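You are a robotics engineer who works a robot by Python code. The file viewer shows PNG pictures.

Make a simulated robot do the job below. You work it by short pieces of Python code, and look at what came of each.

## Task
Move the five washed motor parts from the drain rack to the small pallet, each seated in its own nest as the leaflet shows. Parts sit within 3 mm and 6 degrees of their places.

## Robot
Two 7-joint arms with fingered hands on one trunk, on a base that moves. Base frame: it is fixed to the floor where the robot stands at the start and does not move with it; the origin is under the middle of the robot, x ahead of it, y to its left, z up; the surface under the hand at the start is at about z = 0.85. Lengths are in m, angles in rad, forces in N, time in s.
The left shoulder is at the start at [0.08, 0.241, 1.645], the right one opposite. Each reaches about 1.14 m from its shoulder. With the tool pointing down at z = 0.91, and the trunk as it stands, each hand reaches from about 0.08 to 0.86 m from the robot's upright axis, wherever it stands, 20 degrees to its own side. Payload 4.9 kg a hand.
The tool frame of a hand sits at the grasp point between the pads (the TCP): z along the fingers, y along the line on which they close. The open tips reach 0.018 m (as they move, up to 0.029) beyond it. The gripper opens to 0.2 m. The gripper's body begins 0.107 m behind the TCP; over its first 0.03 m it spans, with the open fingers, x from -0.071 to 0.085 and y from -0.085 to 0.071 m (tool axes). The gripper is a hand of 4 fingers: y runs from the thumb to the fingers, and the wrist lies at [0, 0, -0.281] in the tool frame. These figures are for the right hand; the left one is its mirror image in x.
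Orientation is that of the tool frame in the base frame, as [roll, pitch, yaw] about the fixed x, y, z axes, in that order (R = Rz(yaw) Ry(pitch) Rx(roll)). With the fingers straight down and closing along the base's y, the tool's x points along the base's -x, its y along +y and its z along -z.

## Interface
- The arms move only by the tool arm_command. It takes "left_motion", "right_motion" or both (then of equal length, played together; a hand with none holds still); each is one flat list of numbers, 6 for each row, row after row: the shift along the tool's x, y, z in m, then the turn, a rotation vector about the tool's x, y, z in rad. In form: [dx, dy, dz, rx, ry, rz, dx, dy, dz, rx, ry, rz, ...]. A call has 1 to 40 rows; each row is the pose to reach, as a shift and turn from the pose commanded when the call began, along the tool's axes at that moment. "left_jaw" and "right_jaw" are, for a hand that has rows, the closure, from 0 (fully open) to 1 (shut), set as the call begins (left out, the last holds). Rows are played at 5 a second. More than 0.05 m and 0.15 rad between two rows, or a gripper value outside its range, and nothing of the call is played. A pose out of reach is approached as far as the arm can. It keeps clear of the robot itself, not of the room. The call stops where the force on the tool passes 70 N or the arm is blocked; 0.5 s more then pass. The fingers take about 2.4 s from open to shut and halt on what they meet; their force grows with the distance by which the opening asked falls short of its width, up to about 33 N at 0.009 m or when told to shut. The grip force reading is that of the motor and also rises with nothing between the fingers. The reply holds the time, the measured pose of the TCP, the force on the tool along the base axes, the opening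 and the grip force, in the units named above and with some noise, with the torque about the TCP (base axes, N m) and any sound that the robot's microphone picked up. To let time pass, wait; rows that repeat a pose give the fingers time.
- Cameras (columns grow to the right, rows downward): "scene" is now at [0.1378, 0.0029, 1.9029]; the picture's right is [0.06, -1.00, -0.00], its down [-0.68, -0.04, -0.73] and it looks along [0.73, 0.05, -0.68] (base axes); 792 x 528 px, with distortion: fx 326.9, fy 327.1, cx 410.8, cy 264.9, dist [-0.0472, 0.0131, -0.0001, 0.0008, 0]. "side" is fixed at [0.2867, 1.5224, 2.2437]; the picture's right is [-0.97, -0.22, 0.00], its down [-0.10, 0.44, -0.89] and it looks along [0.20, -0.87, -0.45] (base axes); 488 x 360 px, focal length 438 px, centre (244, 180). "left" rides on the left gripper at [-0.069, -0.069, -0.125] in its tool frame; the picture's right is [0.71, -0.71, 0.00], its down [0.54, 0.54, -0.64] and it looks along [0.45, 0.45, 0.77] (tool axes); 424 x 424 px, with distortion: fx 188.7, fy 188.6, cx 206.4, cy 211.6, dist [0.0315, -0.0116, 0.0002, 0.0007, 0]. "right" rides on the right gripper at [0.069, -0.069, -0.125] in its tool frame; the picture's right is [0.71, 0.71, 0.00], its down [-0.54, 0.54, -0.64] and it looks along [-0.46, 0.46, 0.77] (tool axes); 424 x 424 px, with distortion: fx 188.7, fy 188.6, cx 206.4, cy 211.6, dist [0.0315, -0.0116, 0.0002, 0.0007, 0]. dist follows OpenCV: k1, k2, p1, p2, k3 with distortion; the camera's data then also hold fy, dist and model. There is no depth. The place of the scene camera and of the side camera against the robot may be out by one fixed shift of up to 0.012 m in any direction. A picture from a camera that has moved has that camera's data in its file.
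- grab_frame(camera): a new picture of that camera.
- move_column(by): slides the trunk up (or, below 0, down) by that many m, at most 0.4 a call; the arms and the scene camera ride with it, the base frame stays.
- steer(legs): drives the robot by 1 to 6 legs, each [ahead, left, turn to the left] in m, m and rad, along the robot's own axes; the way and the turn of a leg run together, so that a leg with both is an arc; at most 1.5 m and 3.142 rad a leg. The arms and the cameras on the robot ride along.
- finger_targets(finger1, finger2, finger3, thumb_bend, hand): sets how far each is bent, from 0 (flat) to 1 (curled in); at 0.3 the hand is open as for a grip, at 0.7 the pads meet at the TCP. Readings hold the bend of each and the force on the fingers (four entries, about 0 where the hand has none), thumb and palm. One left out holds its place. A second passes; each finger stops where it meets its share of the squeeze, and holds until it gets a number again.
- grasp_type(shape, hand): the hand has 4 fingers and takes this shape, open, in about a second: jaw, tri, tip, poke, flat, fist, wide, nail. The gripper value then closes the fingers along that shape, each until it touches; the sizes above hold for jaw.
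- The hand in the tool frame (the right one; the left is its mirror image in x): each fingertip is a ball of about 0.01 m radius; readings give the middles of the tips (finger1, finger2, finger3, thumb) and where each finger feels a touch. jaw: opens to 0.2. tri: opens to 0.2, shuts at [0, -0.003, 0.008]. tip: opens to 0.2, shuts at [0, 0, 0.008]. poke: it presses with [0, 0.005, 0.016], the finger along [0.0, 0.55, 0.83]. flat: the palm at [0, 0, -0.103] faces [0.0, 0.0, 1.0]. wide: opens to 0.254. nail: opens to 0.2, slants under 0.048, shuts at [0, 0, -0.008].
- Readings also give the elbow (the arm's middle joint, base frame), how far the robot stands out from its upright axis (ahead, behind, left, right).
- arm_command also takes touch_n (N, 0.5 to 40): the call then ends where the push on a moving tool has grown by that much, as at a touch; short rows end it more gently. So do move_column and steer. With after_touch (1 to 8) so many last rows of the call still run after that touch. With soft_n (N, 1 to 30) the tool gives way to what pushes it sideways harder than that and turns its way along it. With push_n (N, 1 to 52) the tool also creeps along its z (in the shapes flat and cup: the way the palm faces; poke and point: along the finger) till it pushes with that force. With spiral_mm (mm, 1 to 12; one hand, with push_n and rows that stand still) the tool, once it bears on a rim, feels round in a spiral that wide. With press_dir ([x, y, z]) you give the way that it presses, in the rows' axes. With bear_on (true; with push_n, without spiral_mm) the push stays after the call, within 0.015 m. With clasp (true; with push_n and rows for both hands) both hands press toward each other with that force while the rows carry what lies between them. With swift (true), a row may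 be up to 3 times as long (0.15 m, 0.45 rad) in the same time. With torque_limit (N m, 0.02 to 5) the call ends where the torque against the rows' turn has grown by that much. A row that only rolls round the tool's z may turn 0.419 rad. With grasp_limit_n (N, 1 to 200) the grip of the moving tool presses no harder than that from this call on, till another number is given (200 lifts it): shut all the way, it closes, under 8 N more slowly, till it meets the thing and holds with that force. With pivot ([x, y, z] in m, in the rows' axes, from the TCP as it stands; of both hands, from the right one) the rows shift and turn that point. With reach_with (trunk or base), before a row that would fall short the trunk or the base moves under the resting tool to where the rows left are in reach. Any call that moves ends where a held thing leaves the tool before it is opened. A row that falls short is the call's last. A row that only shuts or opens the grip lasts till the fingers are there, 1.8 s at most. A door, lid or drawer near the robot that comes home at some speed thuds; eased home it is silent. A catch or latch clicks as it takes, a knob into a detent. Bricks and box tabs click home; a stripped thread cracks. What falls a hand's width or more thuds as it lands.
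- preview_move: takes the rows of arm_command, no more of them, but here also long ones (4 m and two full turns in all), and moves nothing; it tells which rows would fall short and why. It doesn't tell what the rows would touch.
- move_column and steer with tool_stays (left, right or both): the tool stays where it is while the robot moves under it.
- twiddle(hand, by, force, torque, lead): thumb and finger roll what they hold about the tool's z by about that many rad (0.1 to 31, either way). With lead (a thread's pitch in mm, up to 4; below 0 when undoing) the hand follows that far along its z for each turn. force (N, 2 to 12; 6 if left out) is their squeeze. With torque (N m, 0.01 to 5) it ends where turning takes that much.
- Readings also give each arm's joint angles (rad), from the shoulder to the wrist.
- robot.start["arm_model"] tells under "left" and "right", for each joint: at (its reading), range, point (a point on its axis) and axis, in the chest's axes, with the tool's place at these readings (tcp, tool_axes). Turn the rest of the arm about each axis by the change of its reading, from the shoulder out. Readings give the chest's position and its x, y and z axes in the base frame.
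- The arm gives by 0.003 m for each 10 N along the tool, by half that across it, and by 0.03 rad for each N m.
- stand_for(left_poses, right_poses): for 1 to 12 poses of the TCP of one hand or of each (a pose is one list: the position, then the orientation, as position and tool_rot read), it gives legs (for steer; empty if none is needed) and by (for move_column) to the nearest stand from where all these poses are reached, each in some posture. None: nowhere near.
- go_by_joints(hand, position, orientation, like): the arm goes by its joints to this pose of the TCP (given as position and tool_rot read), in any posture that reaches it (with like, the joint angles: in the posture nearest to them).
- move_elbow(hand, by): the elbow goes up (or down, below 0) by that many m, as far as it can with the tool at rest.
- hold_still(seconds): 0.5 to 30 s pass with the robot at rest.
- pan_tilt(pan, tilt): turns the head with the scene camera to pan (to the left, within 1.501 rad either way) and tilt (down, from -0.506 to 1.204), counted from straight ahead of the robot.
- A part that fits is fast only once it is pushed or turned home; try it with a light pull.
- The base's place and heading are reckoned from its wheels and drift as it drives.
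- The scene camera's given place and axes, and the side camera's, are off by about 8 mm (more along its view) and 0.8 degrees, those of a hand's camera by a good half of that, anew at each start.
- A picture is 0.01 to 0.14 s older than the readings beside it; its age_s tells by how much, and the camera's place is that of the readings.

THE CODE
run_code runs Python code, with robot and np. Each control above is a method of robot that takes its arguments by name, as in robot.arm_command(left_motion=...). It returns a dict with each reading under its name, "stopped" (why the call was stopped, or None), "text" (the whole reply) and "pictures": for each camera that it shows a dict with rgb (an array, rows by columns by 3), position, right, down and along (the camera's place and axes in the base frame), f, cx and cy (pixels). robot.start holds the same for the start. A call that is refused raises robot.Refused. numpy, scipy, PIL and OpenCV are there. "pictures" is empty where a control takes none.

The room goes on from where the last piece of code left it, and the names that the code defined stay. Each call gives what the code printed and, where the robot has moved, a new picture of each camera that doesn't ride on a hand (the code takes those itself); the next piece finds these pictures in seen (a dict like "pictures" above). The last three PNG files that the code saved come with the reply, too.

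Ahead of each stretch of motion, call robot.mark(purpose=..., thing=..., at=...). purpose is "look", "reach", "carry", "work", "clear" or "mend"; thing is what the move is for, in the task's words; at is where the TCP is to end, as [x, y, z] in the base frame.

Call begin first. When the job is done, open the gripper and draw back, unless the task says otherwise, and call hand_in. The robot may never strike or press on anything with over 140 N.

Request:
begin()

```text
The code runs in /workdir/runs/start0.
t: 0.0
left_position: [0.5203, 0.4945, 1.1676]
left_tool_rot: [3.14, -0.001, -3.141]
left_wrist_force: [-0.3, 0.1, -0.2]
left_moment: [-0.01, -0.05, 0.0]
left_width: 0.1998
left_grip_force: 0.1
left_shape: jaw
left_bend: [0.3, 0.3, 0.3, 0.3]
left_finger forces: [0.0, 0.0, 0.1, 0.1, 0.0, 0.0]
left_fingertips: [[-0.1106, -0.0007, 0.0073], [-0.0002, 0.1105, 0.0087], [0.1096, -0.0004, 0.0084], [-0.0003, -0.1096, 0.0082]]
left_joint angles: [-0.473, 1.237, 1.794, 1.984, -1.173, -1.511, 0.01]
left_elbow: [0.4721, 0.085, 1.4882]
right_position: [0.5984, -0.4612, 1.2416]
right_tool_rot: [3.141, -0.002, -3.14]
right_wrist_force: [-0.3, -0.1, 0.1]
right_moment: [-0.02, 0.02, 0.0]
right_width: 0.2
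right_grip_force: 0.1
right_shape: jaw
right_bend: [0.3, 0.3, 0.3, 0.3]
right_finger forces: [0.0, 0.1, 0.0, 0.0, 0.1, 0.0]
right_fingertips: [[0.1086, 0.0, 0.0075], [-0.0002, 0.1094, 0.0077], [-0.1084, -0.0006, 0.0075], [-0.0002, -0.1101, 0.008]]
right_joint angles: [1.299, 1.503, -1.789, 1.895, 1.431, -1.386, -0.955]
right_elbow: [0.2371, -0.6585, 1.6053]
trunk travel left (down, up): [-0.663, 0.177]
robot x, y, heading: [0.0006, 0.0005, 0.003]
stands out: [0.719, 0.3, 0.615, 0.739]
chest position: [0.0081, -0.0023, 1.6457]
chest axes: [[1.0, 0.0, -0.0043], [0.0, 1.0, 0.0016], [0.0043, -0.0016, 1.0]]
head pan, tilt: [0.061, 0.742]
at 0 s; pictures: scene, side
```

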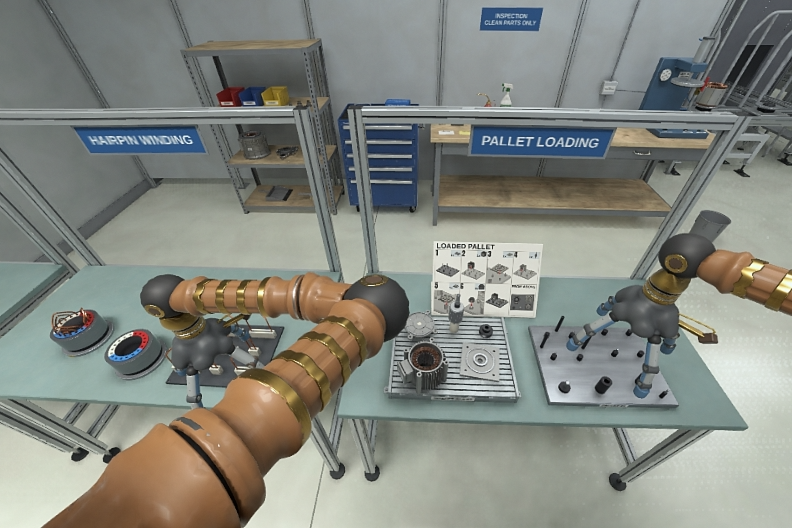

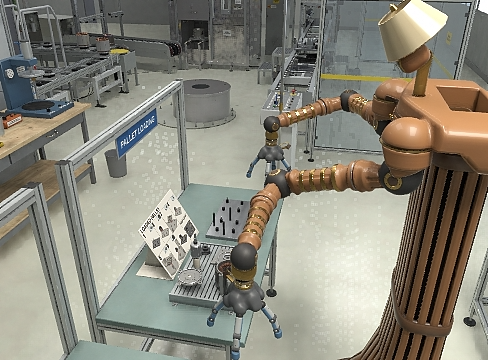

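```python
from PIL import Image
import cv2, os
print(os.getcwd())
print(robot.start.keys())
P=robot.start['pictures']
for k,v in P.items(): print(k,{a:(b if a!='rgb' else b.shape) for a,b in v.items()})
def crop(pic,box,s,name):
    im=Image.fromarray(pic['rgb']).crop(box); im=im.resize((im.width*s,im.height*s),Image.LANCZOS); im.save(name)
crop(P['scene'],(370,230,710,420),4,'a.png')
r=robot.grab_frame(camera='right'); print(r.keys())
R0=r['pictures']['right']
print({a:(b if a!='rgb' else b.shape) for a,b in R0.items()})
crop(R0,(0,0,424,424),3,'b.png')
crop(P['scene'],(425,235,550,325),10,'c.png')
print(robot.start['arm_model'])
```

```text
/workdir/runs/start0
dict_keys(['stopped', 'text', 't', 'left_position', 'left_tool_rot', 'left_wrist_force', 'left_moment', 'left_width', 'left_grip_force', 'left_shape', 'left_bend', 'left_finger forces', 'left_fingertips', 'left_joint angles', 'left_elbow', 'right_position', 'right_tool_rot', 'right_wrist_force', 'right_moment', 'right_width', 'right_grip_force', 'right_shape', 'right_bend', 'right_finger forces', 'right_fingertips', 'right_joint angles', 'right_elbow', 'trunk travel left (down, up)', 'robot x, y, heading', 'stands out', 'chest position', 'chest axes', 'head pan, tilt', 'pictures', 'arm_model'])
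scene {'position': array([0.1378, 0.0029, 1.9029]), 'right': array([ 0.0607, -0.9982, -0.0019]), 'down': array([-0.678 , -0.0398, -0.734 ]), 'along': array([ 0.7325,  0.0458, -0.6792]), 'f': 326.9, 'cx': 410.8, 'cy': 264.9, 'fy': 327.1, 'dist': array([-0.0472,  0.0131, -0.0001,  0.0008,  0.    ]), 'model': 'radial', 'age_s': 0.108, 'rgb': (528, 792, 3)}
right {'position': array([ 0.5294, -0.5324,  1.3662]), 'right': array([-0.7071,  0.7071,  0.0008]), 'down': array([0.5423, 0.5416, 0.6424]), 'along': array([ 0.4538,  0.4547, -0.7664]), 'f': 188.7, 'cx': 206.4, 'cy': 211.6, 'fy': 188.6, 'dist': array([ 0.0315, -0.0116,  0.0002,  0.0007,  0.    ]), 'model': 'radial', 'age_s': 0.127, 'rgb': (424, 424, 3)}
left {'position': array([0.5891, 0.4247, 1.2923]), 'right': array([-0.7078, -0.7064, -0.    ]), 'down': array([-0.5404,  0.5414,  0.6441]), 'along': array([-0.4551,  0.4559, -0.7649]), 'f': 188.7, 'cx': 206.4, 'cy': 211.6, 'fy': 188.6, 'dist': array([ 0.0315, -0.0116,  0.0002,  0.0007,  0.    ]), 'model': 'radial', 'age_s': 0.106, 'rgb': (424, 424, 3)}
side {'position': array([0.2867, 1.5224, 2.2437]), 'right': array([-0.9748, -0.2229,  0.    ]), 'down': array([-0.1005,  0.4395, -0.8926]), 'along': array([ 0.199 , -0.8702, -0.4508]), 'f': 438.2, 'cx': 244.0, 'cy': 180.0, 'age_s': 0.128, 'rgb': (360, 488, 3)}
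dict_keys(['stopped', 'text', 'taken', 'pictures'])
{'position': array([ 0.5294, -0.5324,  1.3662]), 'right': array([-0.7071,  0.7071,  0.0008]), 'down': array([0.5423, 0.5416, 0.6424]), 'along': array([ 0.4538,  0.4547, -0.7664]), 'f': 188.7, 'cx': 206.4, 'cy': 211.6, 'fy': 188.6, 'dist': array([ 0.0315, -0.0116,  0.0002,  0.0007,  0.    ]), 'model': 'radial', 'age_s': 0.127, 'rgb': (424, 424, 3)}
{'left': {'at': [-0.47281, 1.23814, 1.79367, 1.98392, -1.17373, -1.51111, 0.00977], 'range': [[-1.8675, 1.8675], [-1.15192, 2.16421], [-2.56563, 2.56563], [0.03491, 2.56563], [-2.86234, 2.86234], [-2.00713, 2.00713], [-3.00197, 3.00197]], 'point': [[0.0725, 0.2438, 0.1104], [0.0729, 0.2436, 0.0001], [0.186, 0.1858, -0.0432], [0.4656, 0.0882, -0.1527], [0.5053, 0.2186, -0.1766], [0.5082, 0.4988, -0.1939], [0.5088, 0.4986, -0.2639]], 'axis': [[-0.0043, 0.0016, 1.0], [-0.4555, -0.8903, -0.0005], [-0.8428, 0.431, 0.3223], [0.3803, 0.0532, 0.9233], [-0.0105, -0.998, 0.0618], [0.9999, -0.01, 0.0076], [-0.0076, 0.0022, 1.0]], 'slides': [False, False, False, False, False, False, False], 'tcp': [0.5104, 0.4982, -0.4746], 'tool_axes': [[-1.0, 0.0002, -0.0076], [0.0002, 1.0, -0.0022], [0.0076, -0.0022, -1.0]]}, 'right': {'at': [1.29887, 1.50186, -1.78826, 1.89473, 1.43152, -1.38544, -0.95435], 'range': [[-1.8675, 1.8675], [-1.15192, 2.16421], [-2.56563, 2.56563], [0.03491, 2.56563], [-2.86234, 2.86234], [-2.00713, 2.00713], [-3.00197, 3.00197]], 'point': [[0.0725, -0.2381, 0.1112], [0.0729, -0.2383, 0.0009], [0.1089, -0.3672, -0.008], [0.2317, -0.6566, -0.0375], [0.3607, -0.6157, -0.0666], [0.5862, -0.4564, -0.117], [0.5867, -0.4566, -0.187]], 'axis': [[0.0043, -0.0016, -1.0], [-0.9633, -0.2685, -0.0037], [0.2682, -0.9611, -0.0661], [0.2217, -0.0052, 0.9751], [0.8034, 0.5677, -0.1796], [0.578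, -0.816, 0.0066], [0.0076, -0.0026, -1.0]], 'slides': [False, False, False, False, False, False, False], 'tcp': [0.5884, -0.4571, -0.3977], 'tool_axes': [[-1.0, 0.0, -0.0076], [0.0001, 1.0, -0.0026], [0.0076, -0.0026, -1.0]]}}
at 0 s; pictures: a.png, b.png, c.png
```

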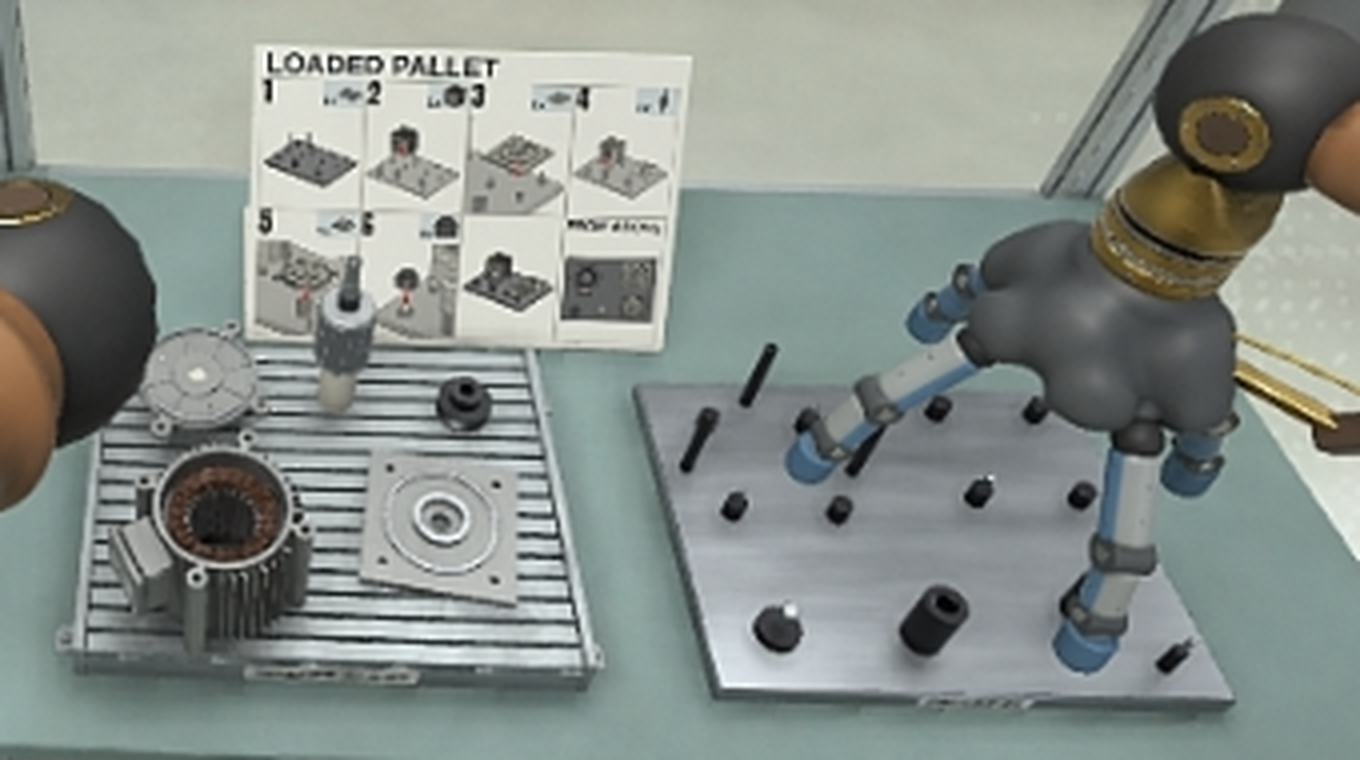

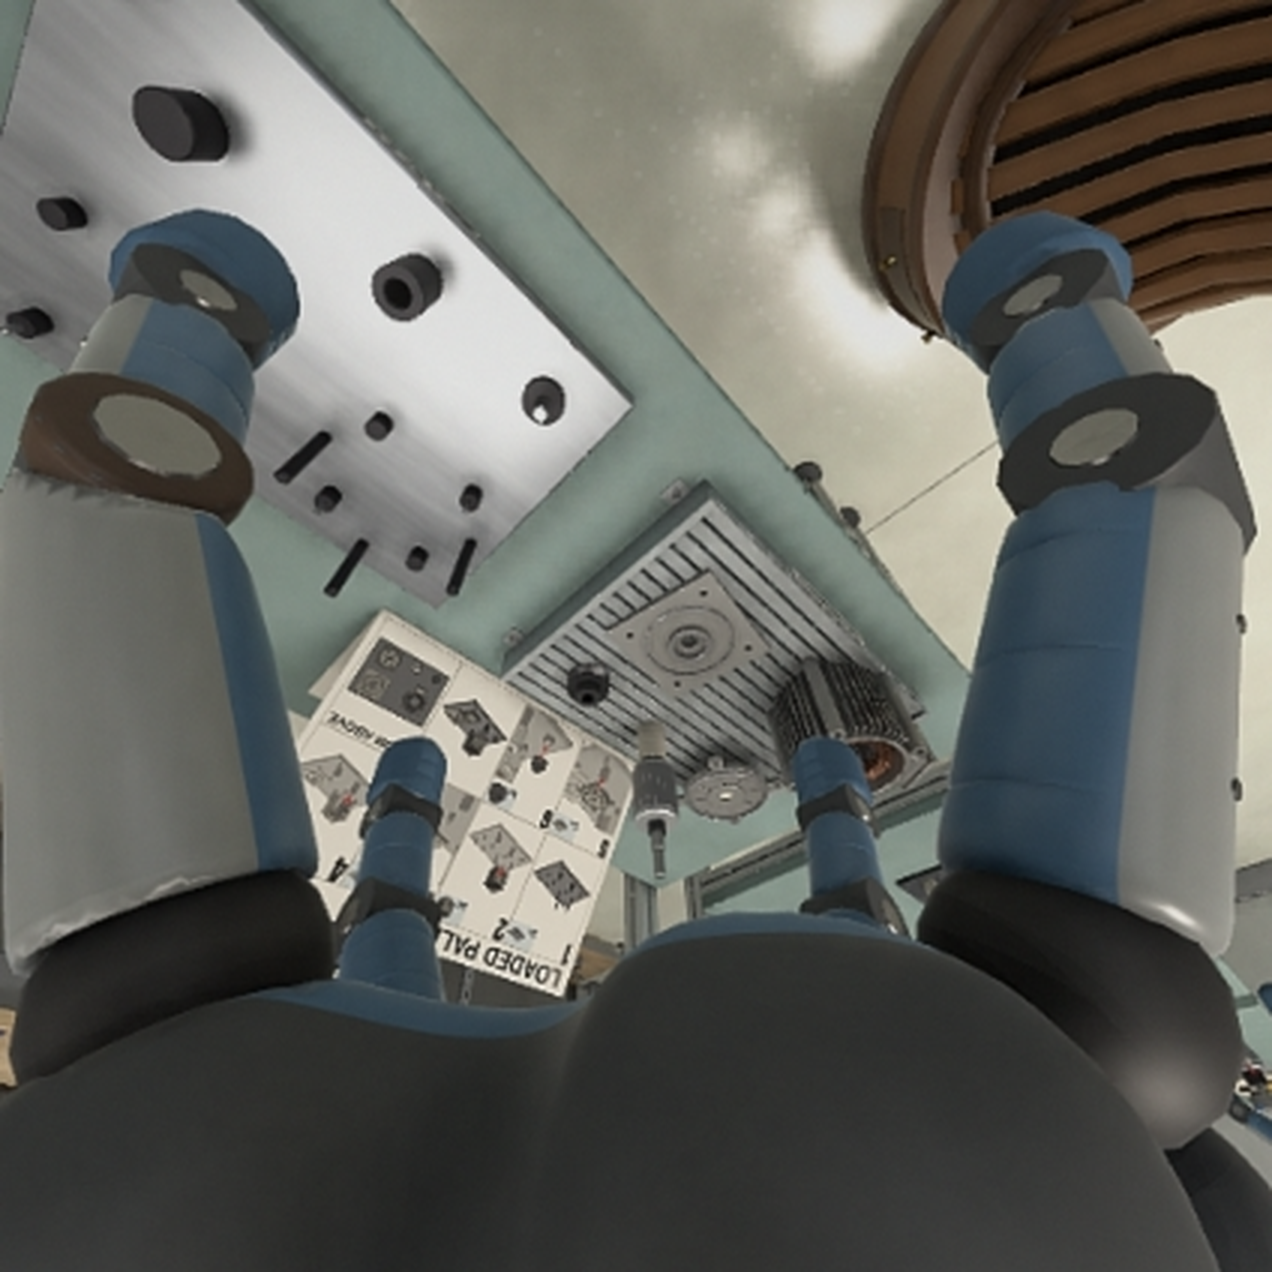

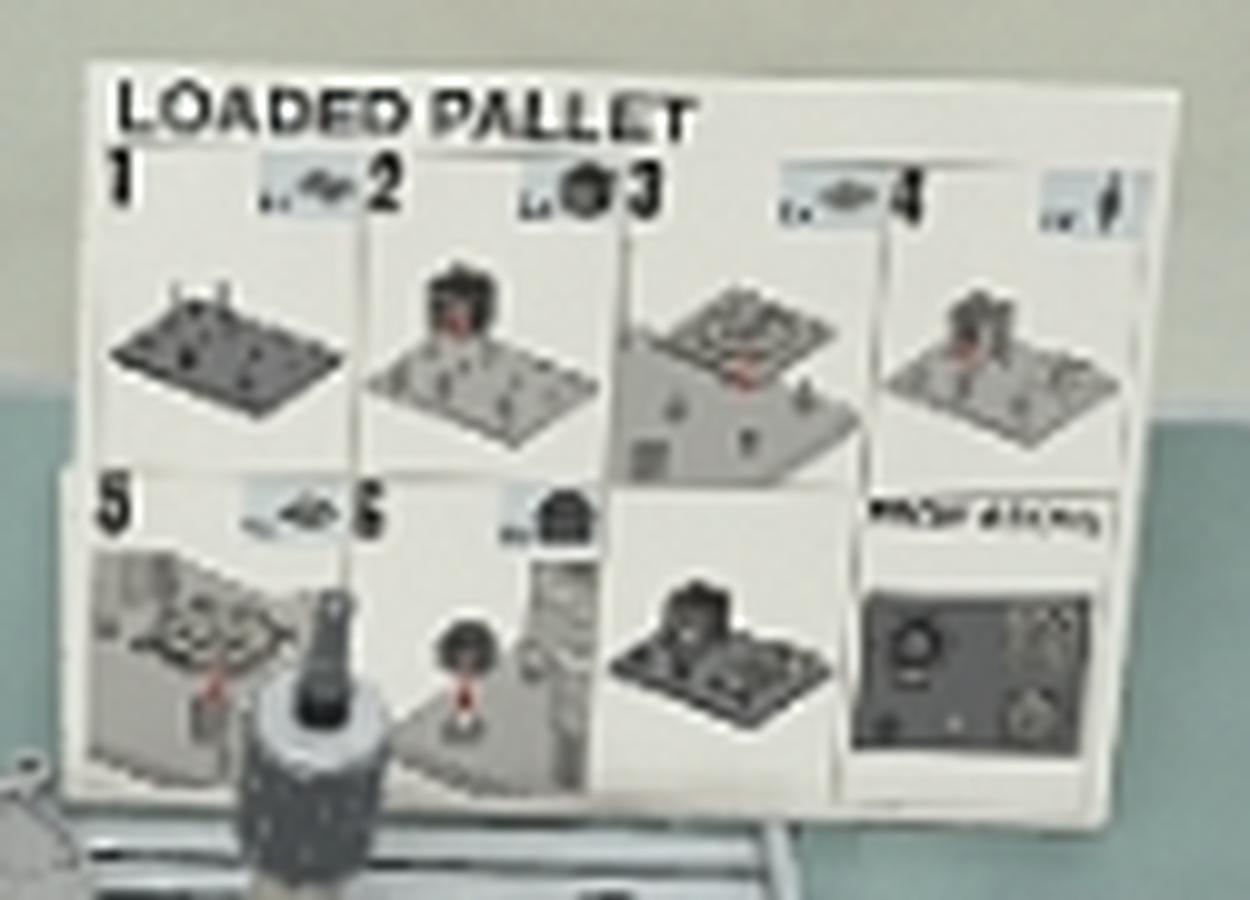

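```python
from scipy.spatial.transform import Rotation as Rot
from PIL import ImageDraw
np.set_printoptions(precision=4,suppress=True,linewidth=160)
def Kd(p):
    K=np.array([[p['f'],0,p['cx']],[0,p.get('fy',p['f']),p['cy']],[0,0,1.]])
    return K,np.array(p.get('dist',np.zeros(5)),float)
def camR(p):
    M=np.stack([p['right'],p['down'],p['along']],1); U,_,V=np.linalg.svd(M); return U@V
def ray(p,uv):
    K,d=Kd(p); x=cv2.undistortPointsIter(np.array(uv,float).reshape(-1,1,2),K,d,None,None,(3,50,1e-9)).reshape(-1,2)
    v=np.c_[x,np.ones(len(x))]@camR(p).T
    return v/np.linalg.norm(v,axis=1,keepdims=True)
def proj(p,X):
    K,d=Kd(p); Xc=(np.array(X,float).reshape(-1,3)-p['position'])@camR(p)
    return cv2.projectPoints(Xc,np.zeros(3),np.zeros(3),K,d)[0].reshape(-1,2)
def onz(p,uv,z):
    v=ray(p,uv); t=(z-p['position'][2])/v[:,2]; return p['position']+v*t[:,None]
def tri(obs):
    A=np.zeros((3,3));b=np.zeros(3)
    for p,uv in obs:
        v=ray(p,uv)[0];M=np.eye(3)-np.outer(v,v);A+=M;b+=M@p['position']
    X=np.linalg.solve(A,b)
    return X,[proj(p,X)[0]-np.array(uv) for p,uv in obs]
def avg(cam,n=8):
    ps=[robot.grab_frame(camera=cam)['pictures'][cam] for i in range(n)]
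    p=dict(ps[0]); p['rgb']=np.mean([q['rgb'] for q in ps],0).round().astype(np.uint8)
    for k in ['position','right','down','along']: p[k]=np.mean([q[k] for q in ps],0)
    return p
def view(p,box,s,name,pts=None,grid=10,gamma=1):
    x0,y0,x1,y1=box
    a=p['rgb']
    if gamma!=1: a=(255*(a/255.)**gamma).astype(np.uint8)
    im=Image.fromarray(a).crop(box); im=im.resize((int(im.width*s),int(im.height*s)),Image.BICUBIC)
    d=ImageDraw.Draw(im)
    if grid:
        for x in range((x0//grid+1)*grid,x1,grid):
            X=(x-x0+.5)*s; d.line([(X,0),(X,8)],fill=(255,255,0)); d.text((X-8,9),str(x),fill=(255,255,0))
        for y in range((y0//grid+1)*grid,y1,grid):
            Y=(y-y0+.5)*s; d.line([(0,Y),(8,Y)],fill=(255,255,0)); d.text((9,Y-5),str(y),fill=(255,255,0))
    if pts is not None:
        for u,v in pts:
            X=(u-x0+.5)*s;Y=(v-y0+.5)*s; d.ellipse([X-1.5,Y-1.5,X+1.5,Y+1.5],fill=(255,0,0))
    im.save(name)
S0=avg('scene');R0=avg('right');D0=avg('side');L0=avg('left')
# from earlier zooms
sc=lambda x,y:(370+x/4-.5,230+y/4-.5)
rc=lambda x,y:(x/3-.5,y/3-.5)
for n,a,b in [('pallet near-left',sc(716,688),rc(632,403)),('pallet far-left',sc(634,386),rc(437,606)),('socket top',sc(947,602),rc(399,293)),('pin tip',sc(791,607),rc(541,415)),('flange ctr',sc(439,517),rc(688,641)),('pulley top',sc(466,386),rc(587,688)),('rotor top',sc(353,260),rc(659,877)),('cover ctr',sc(198,374),rc(727,797)),('leaf BR',sc(662,350),rc(384,609)),('leaf TL',sc(255,45),rc(564,995)),('tall pin',sc(771,347),rc(331,592))]:
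    print(n,*tri([(S0,a),(R0,b)]))
view(S0,(375,295,530,410),8,'a.png'); view(S0,(520,300,690,415),8,'b.png'); view(D0,(130,180,270,320),8,'c.png')
```

```text
pallet near-left [ 0.6334 -0.4132  0.8643] [array([-0.3008, -0.6055]), array([ 0.2893, -0.778 ])]
pallet far-left [ 0.9398 -0.4082  0.86  ] [array([ 0.0319, -0.5458]), array([ 0.4123, -0.4989])]
socket top [ 0.6775 -0.5864  0.9378] [array([-0.3006, -0.4894]), array([ 0.1716, -0.9086])]
pin tip [ 0.6785 -0.4692  0.9179] [array([-0.2174, -0.5003]), array([ 0.2595, -0.6801])]
flange ctr [ 0.7607 -0.1959  0.8943] [array([-0.0264, -0.2243]), array([ 0.1221, -0.1964])]
pulley top [ 0.8885 -0.2307  0.9063] [array([-0.0225,  1.0072]), array([-0.6195,  0.8855])]
rotor top [ 0.8937 -0.1099  1.0785] [array([ 0.2028, -0.9933]), array([ 0.682 , -0.9629])]
cover ctr [0.8805 0.0193 0.9284] [array([ 0.0762, -0.9852]), array([ 0.5173, -0.765 ])]
leaf BR [ 0.9882 -0.4467  0.857 ] [array([ 0.0525, -0.4069]), array([ 0.3467, -0.3686])]
leaf TL [ 1.1373 -0.0225  1.1096] [array([ 0.0661, -0.171 ]), array([ 0.132, -0.177])]
tall pin [ 0.9157 -0.5057  0.9559] [array([ 0.0356, -0.2153]), array([ 0.2284, -0.2191])]
at 0 s; pictures: a.png, b.png, c.png
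```

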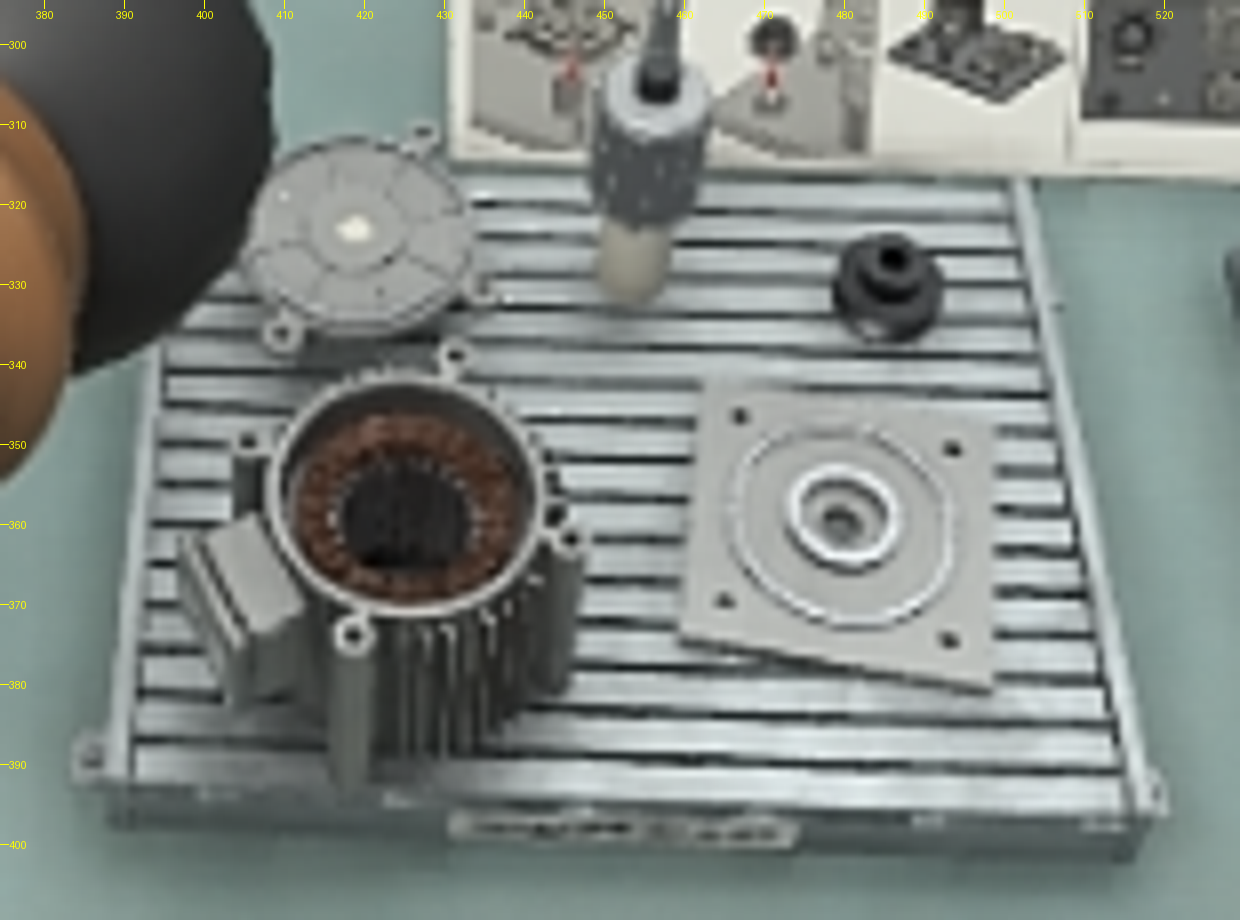

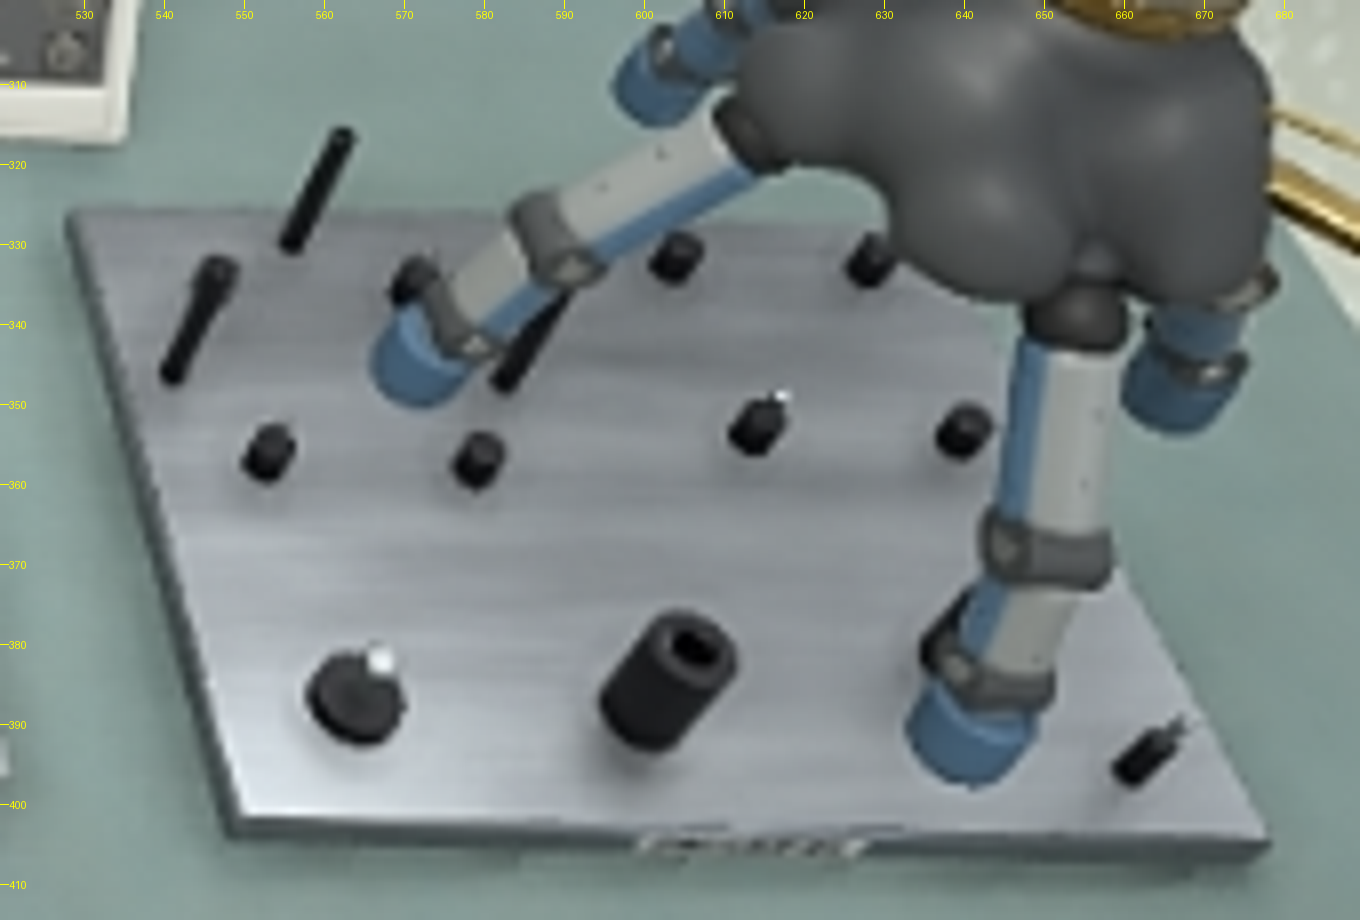

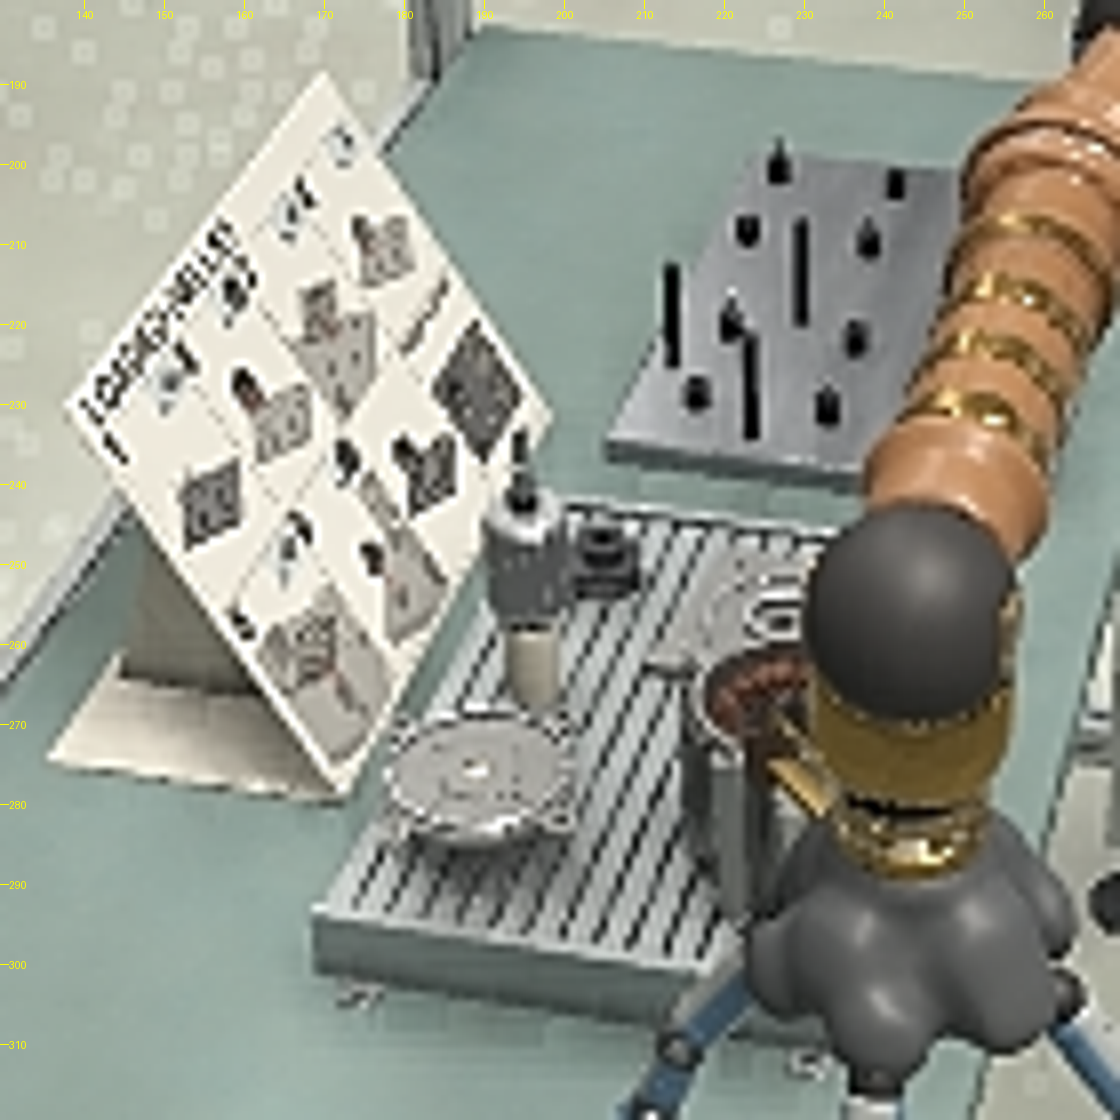

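```python
print('lugs',onz(S0,[(431,339),(405.5,349.5),(418.5,374),(445.5,361.5)],1.0))
print('flange holes',onz(S0,[(467,346.3),(493.5,350.5),(493,374.3),(465,369.5)],0.89))
print('ears',onz(S0,[(427.3,311),(409.7,336),(435,331)],0.92))
print('posts',onz(S0,[(553,357.5),(579,358.5),(571,335.5),(541,346),(556,329.5),(582.5,347),(603.5,333),(628,333.5),(613.5,354),(639,354.5),(563.5,387.5),(600,388),(660.5,396),(638,381)],0.863))
print('table edge',onz(S0,[(340,416),(745,430),(660,280)],0.85))
def Rtool(camaz,pitch=0):
    # tool pointing down, hand camera at azimuth camaz (deg) from the TCP; pitch tilts fingers away from camera side
    R=Rot.from_euler('z',camaz-225,degrees=True).as_matrix()@np.diag([-1.,1,-1])
    a=np.radians(camaz); ax=np.array([-np.sin(a),np.cos(a),0])
    return Rot.from_rotvec(ax*np.radians(pitch)).as_matrix()@R
print(Rtool(180,25))
def pose(p,R): return list(map(float,p))+list(map(float,Rot.from_matrix(R).as_euler('xyz')))
ps=[pose([0.70,-0.01,0.98],Rtool(165)),pose([0.85,-0.52,0.98],Rtool(225)),pose([0.85,-0.52,1.15],Rtool(225)),pose([0.88,0.02,0.9],Rtool(180)),pose([0.87,-0.76,0.88],Rtool(180)),pose([0.89,-0.11,1.15],Rtool(180)),pose([0.89,-0.23,0.89],Rtool(180)),pose([0.68,-0.47,0.88],Rtool(180)),pose([0.7,-0.75,0.9],Rtool(180))]
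print(robot.stand_for(right_poses=ps))
view(S0,(0,250,400,480),3,'a.png',grid=50); view(L0,(0,0,424,424),2.5,'b.png',grid=50); view(D0,(0,0,488,360),2.5,'c.png',grid=50)
```

```text
lugs [[ 0.7593 -0.0238  1.    ]
 [ 0.7147  0.0567  1.    ]
 [ 0.6322  0.0116  1.    ]
 [ 0.6791 -0.0699  1.    ]]
flange holes [[ 0.8111 -0.1571  0.89  ]
 [ 0.7987 -0.2507  0.89  ]
 [ 0.7053 -0.2379  0.89  ]
 [ 0.7181 -0.1446  0.89  ]]
ears [[ 0.9413 -0.0099  0.92  ]
 [ 0.8226  0.0504  0.92  ]
 [ 0.8498 -0.0401  0.92  ]]
posts [[ 0.7979 -0.4697  0.863 ]
 [ 0.7982 -0.5635  0.863 ]
 [ 0.8981 -0.5634  0.863 ]
 [ 0.8448 -0.4369  0.863 ]
 [ 0.9236 -0.5126  0.863 ]
 [ 0.8481 -0.5917  0.863 ]
 [ 0.916  -0.6943  0.863 ]
 [ 0.9183 -0.7901  0.863 ]
 [ 0.8231 -0.6975  0.863 ]
 [ 0.8253 -0.792   0.863 ]
 [ 0.6833 -0.4766  0.863 ]
 [ 0.6871 -0.6004  0.863 ]
 [ 0.6672 -0.7947  0.863 ]
 [ 0.7186 -0.7421  0.863 ]]
table edge [[ 0.5521  0.2566  0.85  ]
 [ 0.5729 -1.0193  0.85  ]
 [ 1.2384 -1.0776  0.85  ]]
[[-0.6409  0.6409  0.4226]
 [ 0.7071  0.7071 -0.    ]
 [-0.2988  0.2988 -0.9063]]
{'stopped': None, 'text': 'legs: [[0.375, -0.075, 0.0]]\nby: -0.1', 'legs': [[0.375, -0.075, 0.0]], 'by': -0.1, 'pictures': {}}
at 0 s; pictures: scene, side, a.png, b.png, c.png
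```

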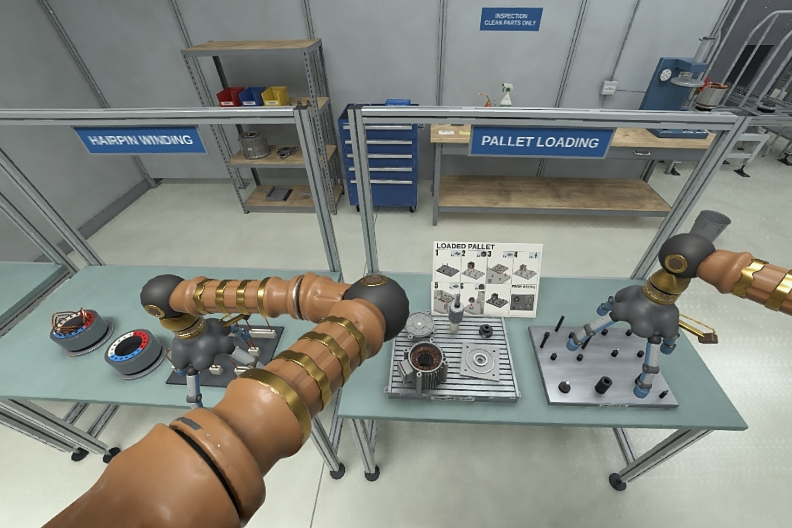

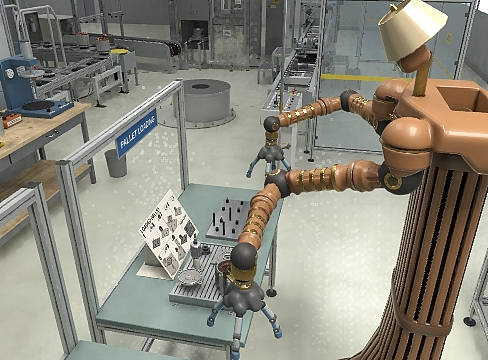

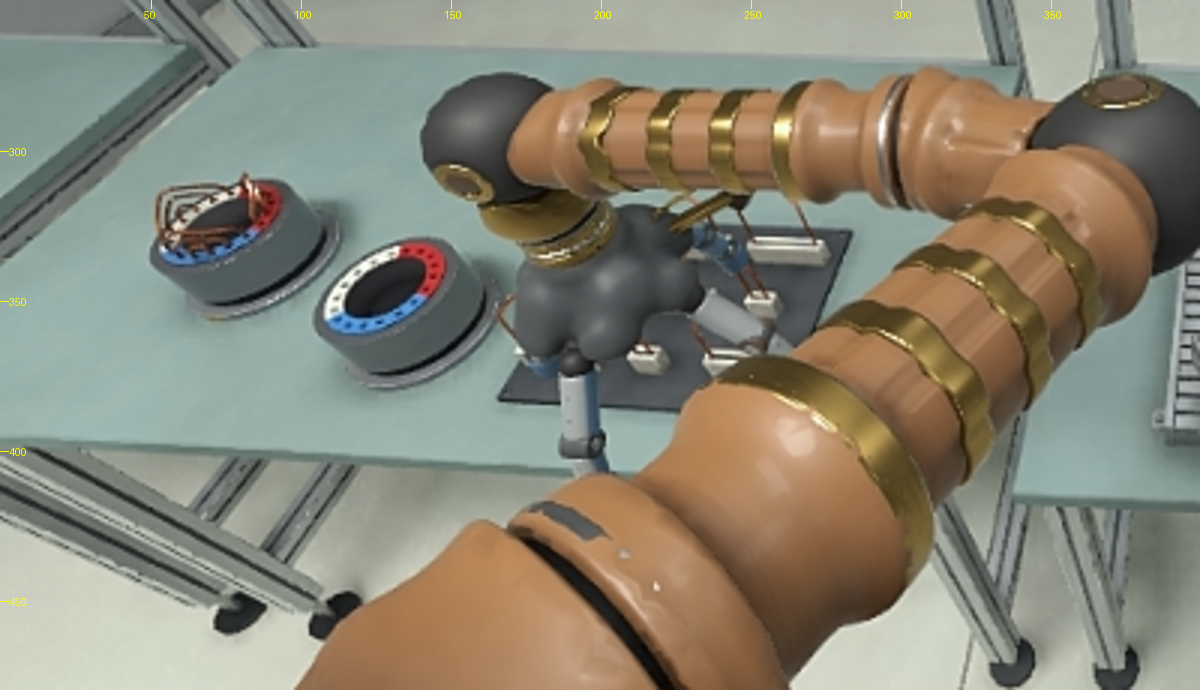

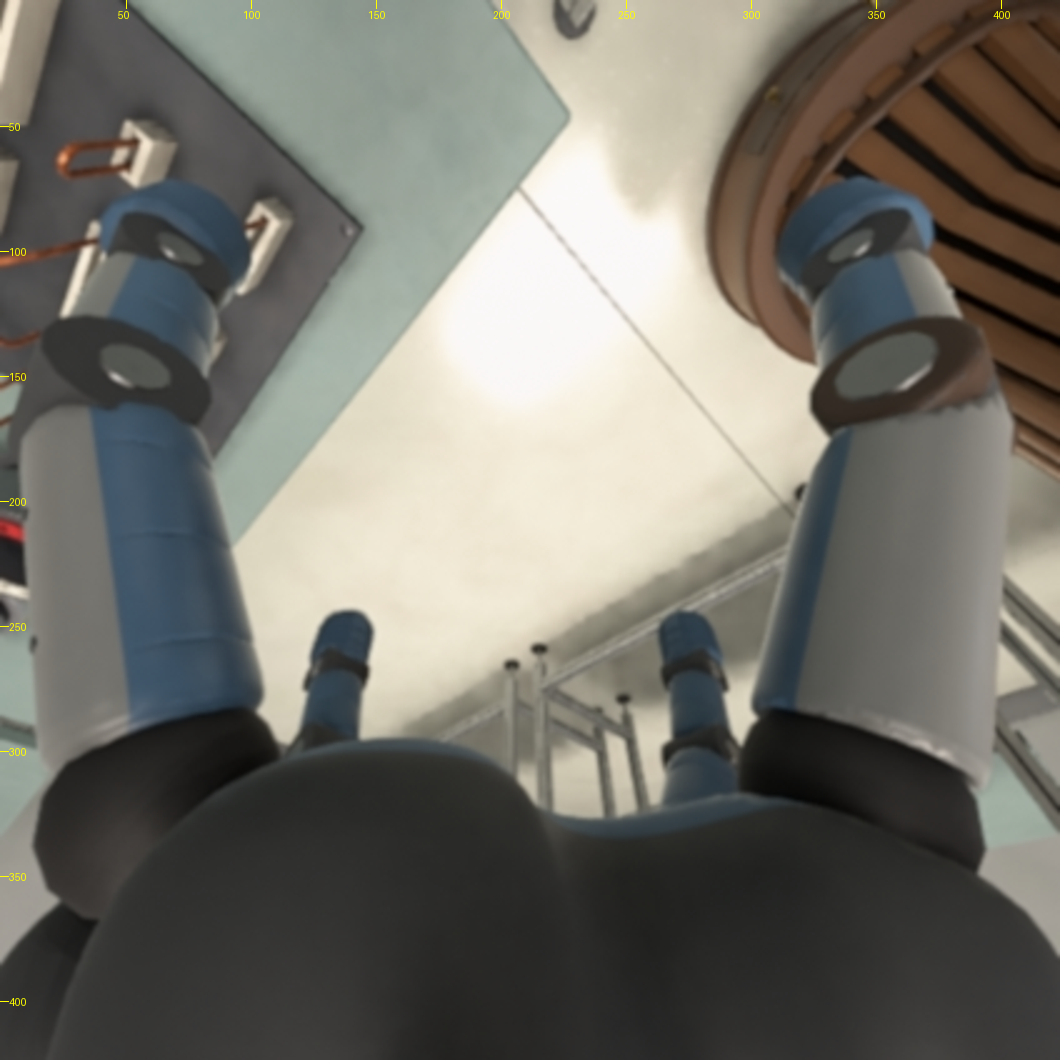

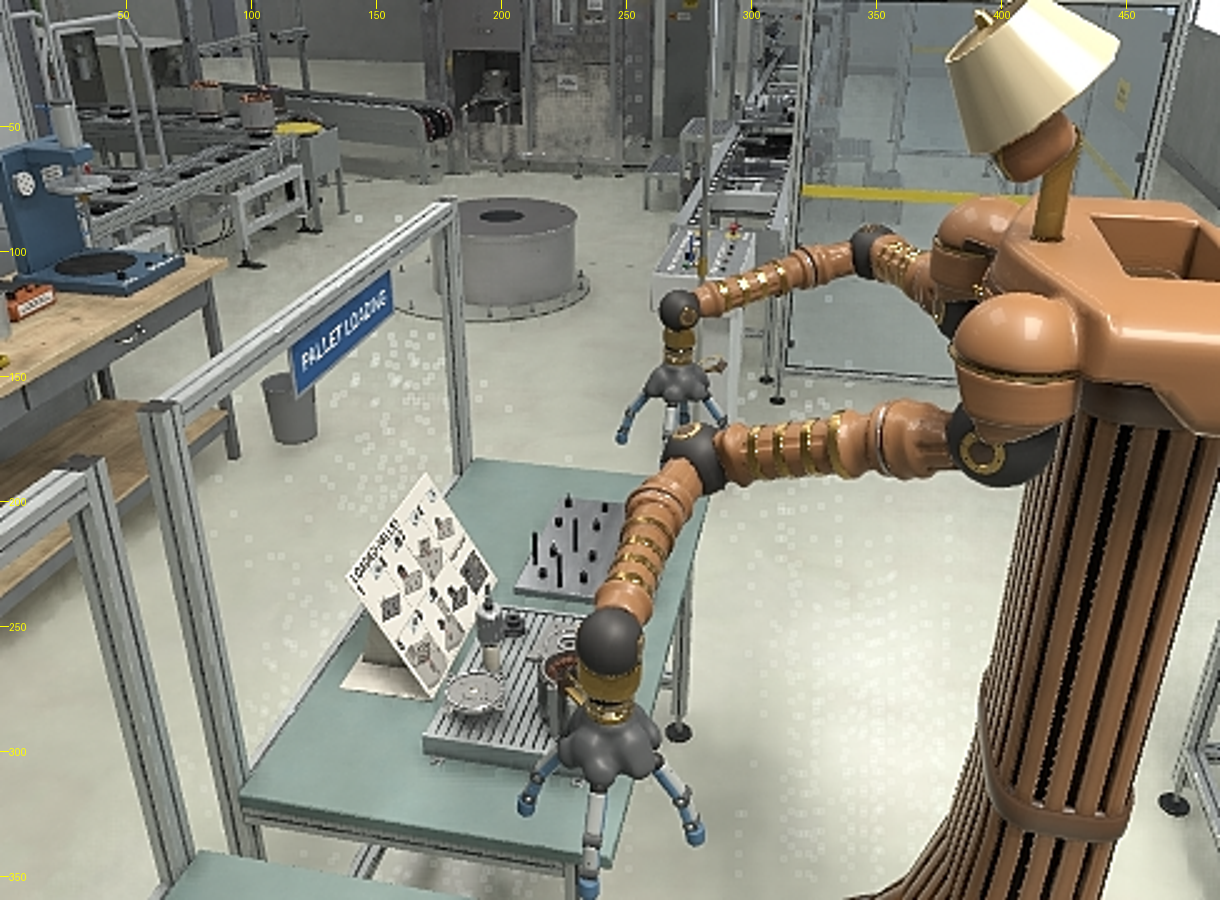

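```python
from scipy.spatial.transform import Slerp
LOG=[robot.start]; last=robot.start
def meas(h='right',r=None):
    r=r or last
    return np.array(r[h+'_position']),Rot.from_euler('xyz',r[h+'_tool_rot']).as_matrix()
def rec(r,show=True):
    global last
    last=r; LOG.append(r)
    if show:
        print('t',r['t'],'stop',r['stopped'],'| p',r['right_position'],'rot',r['right_tool_rot'],'F',r['right_wrist_force'],'M',r['right_moment'],'w',r['right_width'],'g',r['right_grip_force'],'ff',r['right_finger forces'])
        known=('t:','left_','right_','trunk','robot x','stands','chest','head')
        for l in r['text'].split('\n'):
            if l.strip() and not l.startswith(known): print('   >>',l)
    return r
def mkpath(p0,R0_,wps,v=0.045,w=0.13,blend=0.05,ease=2.0):
    Ps=[np.array(p0,float)]+[np.array(a,float) for a,_ in wps]
    Rs=[R0_]
    for _,b in wps: Rs.append(Rs[-1] if b is None else b)
    sl=Slerp(np.arange(len(Ps)),Rot.from_matrix(np.array(Rs)))
    pts=[];us=[]
    def seg(a,b,ua,ub,n=40):
        for t in np.linspace(0,1,n): pts.append(a+(b-a)*t); us.append(ua+(ub-ua)*t)
    cur=Ps[0];cu=0
    for i in range(1,len(Ps)-1):
        l1=np.linalg.norm(Ps[i]-Ps[i-1]);l2=np.linalg.norm(Ps[i+1]-Ps[i])
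        f1=min(.5,blend/max(l1,1e-9));f2=min(.5,blend/max(l2,1e-9))
        a=Ps[i]+(Ps[i-1]-Ps[i])*f1;b=Ps[i]+(Ps[i+1]-Ps[i])*f2
        seg(cur,a,cu,i-f1)
        for t in np.linspace(0,1,30): pts.append((1-t)**2*a+2*t*(1-t)*Ps[i]+t*t*b); us.append((1-t)**2*(i-f1)+2*t*(1-t)*i+t*t*(i+f2))
        cur=b;cu=i+f2
    seg(cur,Ps[-1],cu,len(Ps)-1)
    pts=np.array(pts);us=np.clip(us,0,len(Ps)-1);rs=sl(us)
    c=np.maximum(np.linalg.norm(np.diff(pts,axis=0),axis=1)/v,(rs[:-1].inv()*rs[1:]).magnitude()/w)
    s=np.r_[0,np.cumsum(c+1e-9)];T=s[-1]
    n=max(1,int(np.ceil(T+ease)))
    k=np.arange(n)+.5
    vel=np.minimum(1,np.minimum(k,n-k)/ease) if ease>0 else np.ones(n)
    while vel.sum()<T-1e-6:
        n+=1;k=np.arange(n)+.5;vel=np.minimum(1,np.minimum(k,n-k)/ease) if ease>0 else np.ones(n)
    ss=np.cumsum(vel)/vel.sum()*T
    P_=np.stack([np.interp(ss,s,pts[:,j]) for j in range(3)],1);R_=sl(np.interp(ss,s,us)).as_matrix()
    return P_,R_
def torows(p0,R0_,P_,R_):
    return np.c_[(P_-p0)@R0_,Rot.from_matrix(R0_.T@R_).as_rotvec()]
def Rz(d): return Rot.from_euler('z',d,degrees=True).as_matrix()
p0,Rl=meas('left'); sh=np.array([0.08,0.241,0])
wps=[(sh+Rz(a)@(p0-sh),Rz(a)@Rl) for a in (15,30,45,60)]
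rows=torows(p0,Rl,*mkpath(p0,Rl,wps,blend=.1))
print(len(rows),wps[-1][0]); print(robot.preview_move(left_motion=rows.ravel().tolist())['text'])
robot.mark(purpose='clear',thing='left arm, out of the way of the drain rack',at=wps[-1][0].tolist())
r=rec(robot.arm_command(left_motion=rows.ravel().tolist())); print(r['left_position'],r['left_elbow'],r['left_joint angles'],r['pictures'].keys())
```

```text
14 [0.0806 0.7491 1.1676]
every row is in reach
left fingertips at the last pose, as now bent (base frame): [[0.135, 0.846, 1.158], [-0.016, 0.805, 1.159], [0.025, 0.655, 1.159], [0.175, 0.695, 1.159]]
t 4.0 stop None | p [0.5986, -0.4605, 1.2412] rot [3.141, -0.002, -3.14] F [0.2, -0.3, -0.3] M [0.04, -0.01, 0.02] w 0.2 g 0.1 ff [0.1, 0.0, 0.1, 0.0, 0.1, 0.1]
   >> left joints allow a turn about the tool's z of: [3.316, -2.967]
[0.0797, 0.7498, 1.1662] [0.4008, 0.4931, 1.4591] [0.567, 1.159, 1.737, 1.965, -1.133, -1.585, 0.052] dict_keys([])
at 4 s; pictures: scene, side
```

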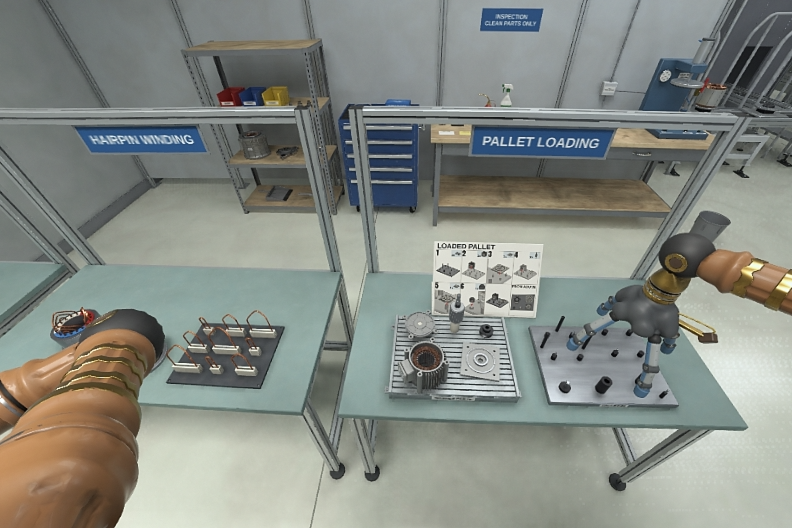

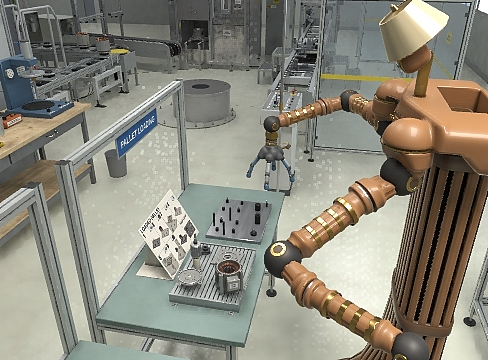

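```python
PIC={'S0':S0,'R0':R0,'D0':D0}
def snap(name,cam='right',n=6):
    p=avg(cam,n); p['tool']=meas(); p['r']=last; PIC[name]=p; return p
S1=snap('S1','scene');D1=snap('D1','side')
robot.mark(purpose='reach',thing='drain rack and pallet',at=[0.80,-0.59,1.06])
r=rec(robot.steer(legs=[[0.2,-0.13,0.0]])); print(r['robot x, y, heading'])
R1=snap('R1');S2=snap('S2','scene')
r=rec(robot.move_column(by=-0.18)); print(r['robot x, y, heading'],r['chest position'])
R2=snap('R2');S3=snap('S3','scene')
view(R1,(0,0,424,330),3,'a.png',grid=20);view(R2,(0,0,424,330),3,'b.png',grid=20)
```

```text
t 6.5 stop None | p [0.8009, -0.5881, 1.2402] rot [3.139, -0.004, -3.139] F [0.0, 0.2, -0.3] M [0.02, -0.02, 0.0] w 0.2 g 0.0 ff [0.0, 0.0, 0.1, 0.0, 0.0, 0.0]
[0.2002, -0.1257, 0.002]
t 9.3 stop None | p [0.7983, -0.5877, 1.0609] rot [3.141, -0.002, -3.139] F [0.8, 0.3, -0.3] M [-0.01, 0.0, -0.01] w 0.2 g 0.2 ff [0.1, 0.1, 0.0, 0.2, 0.0, 0.1]
[0.1999, -0.1255, 0.002] [0.2053, -0.1283, 1.4666]
at 9 s; pictures: scene, side, a.png, b.png
```

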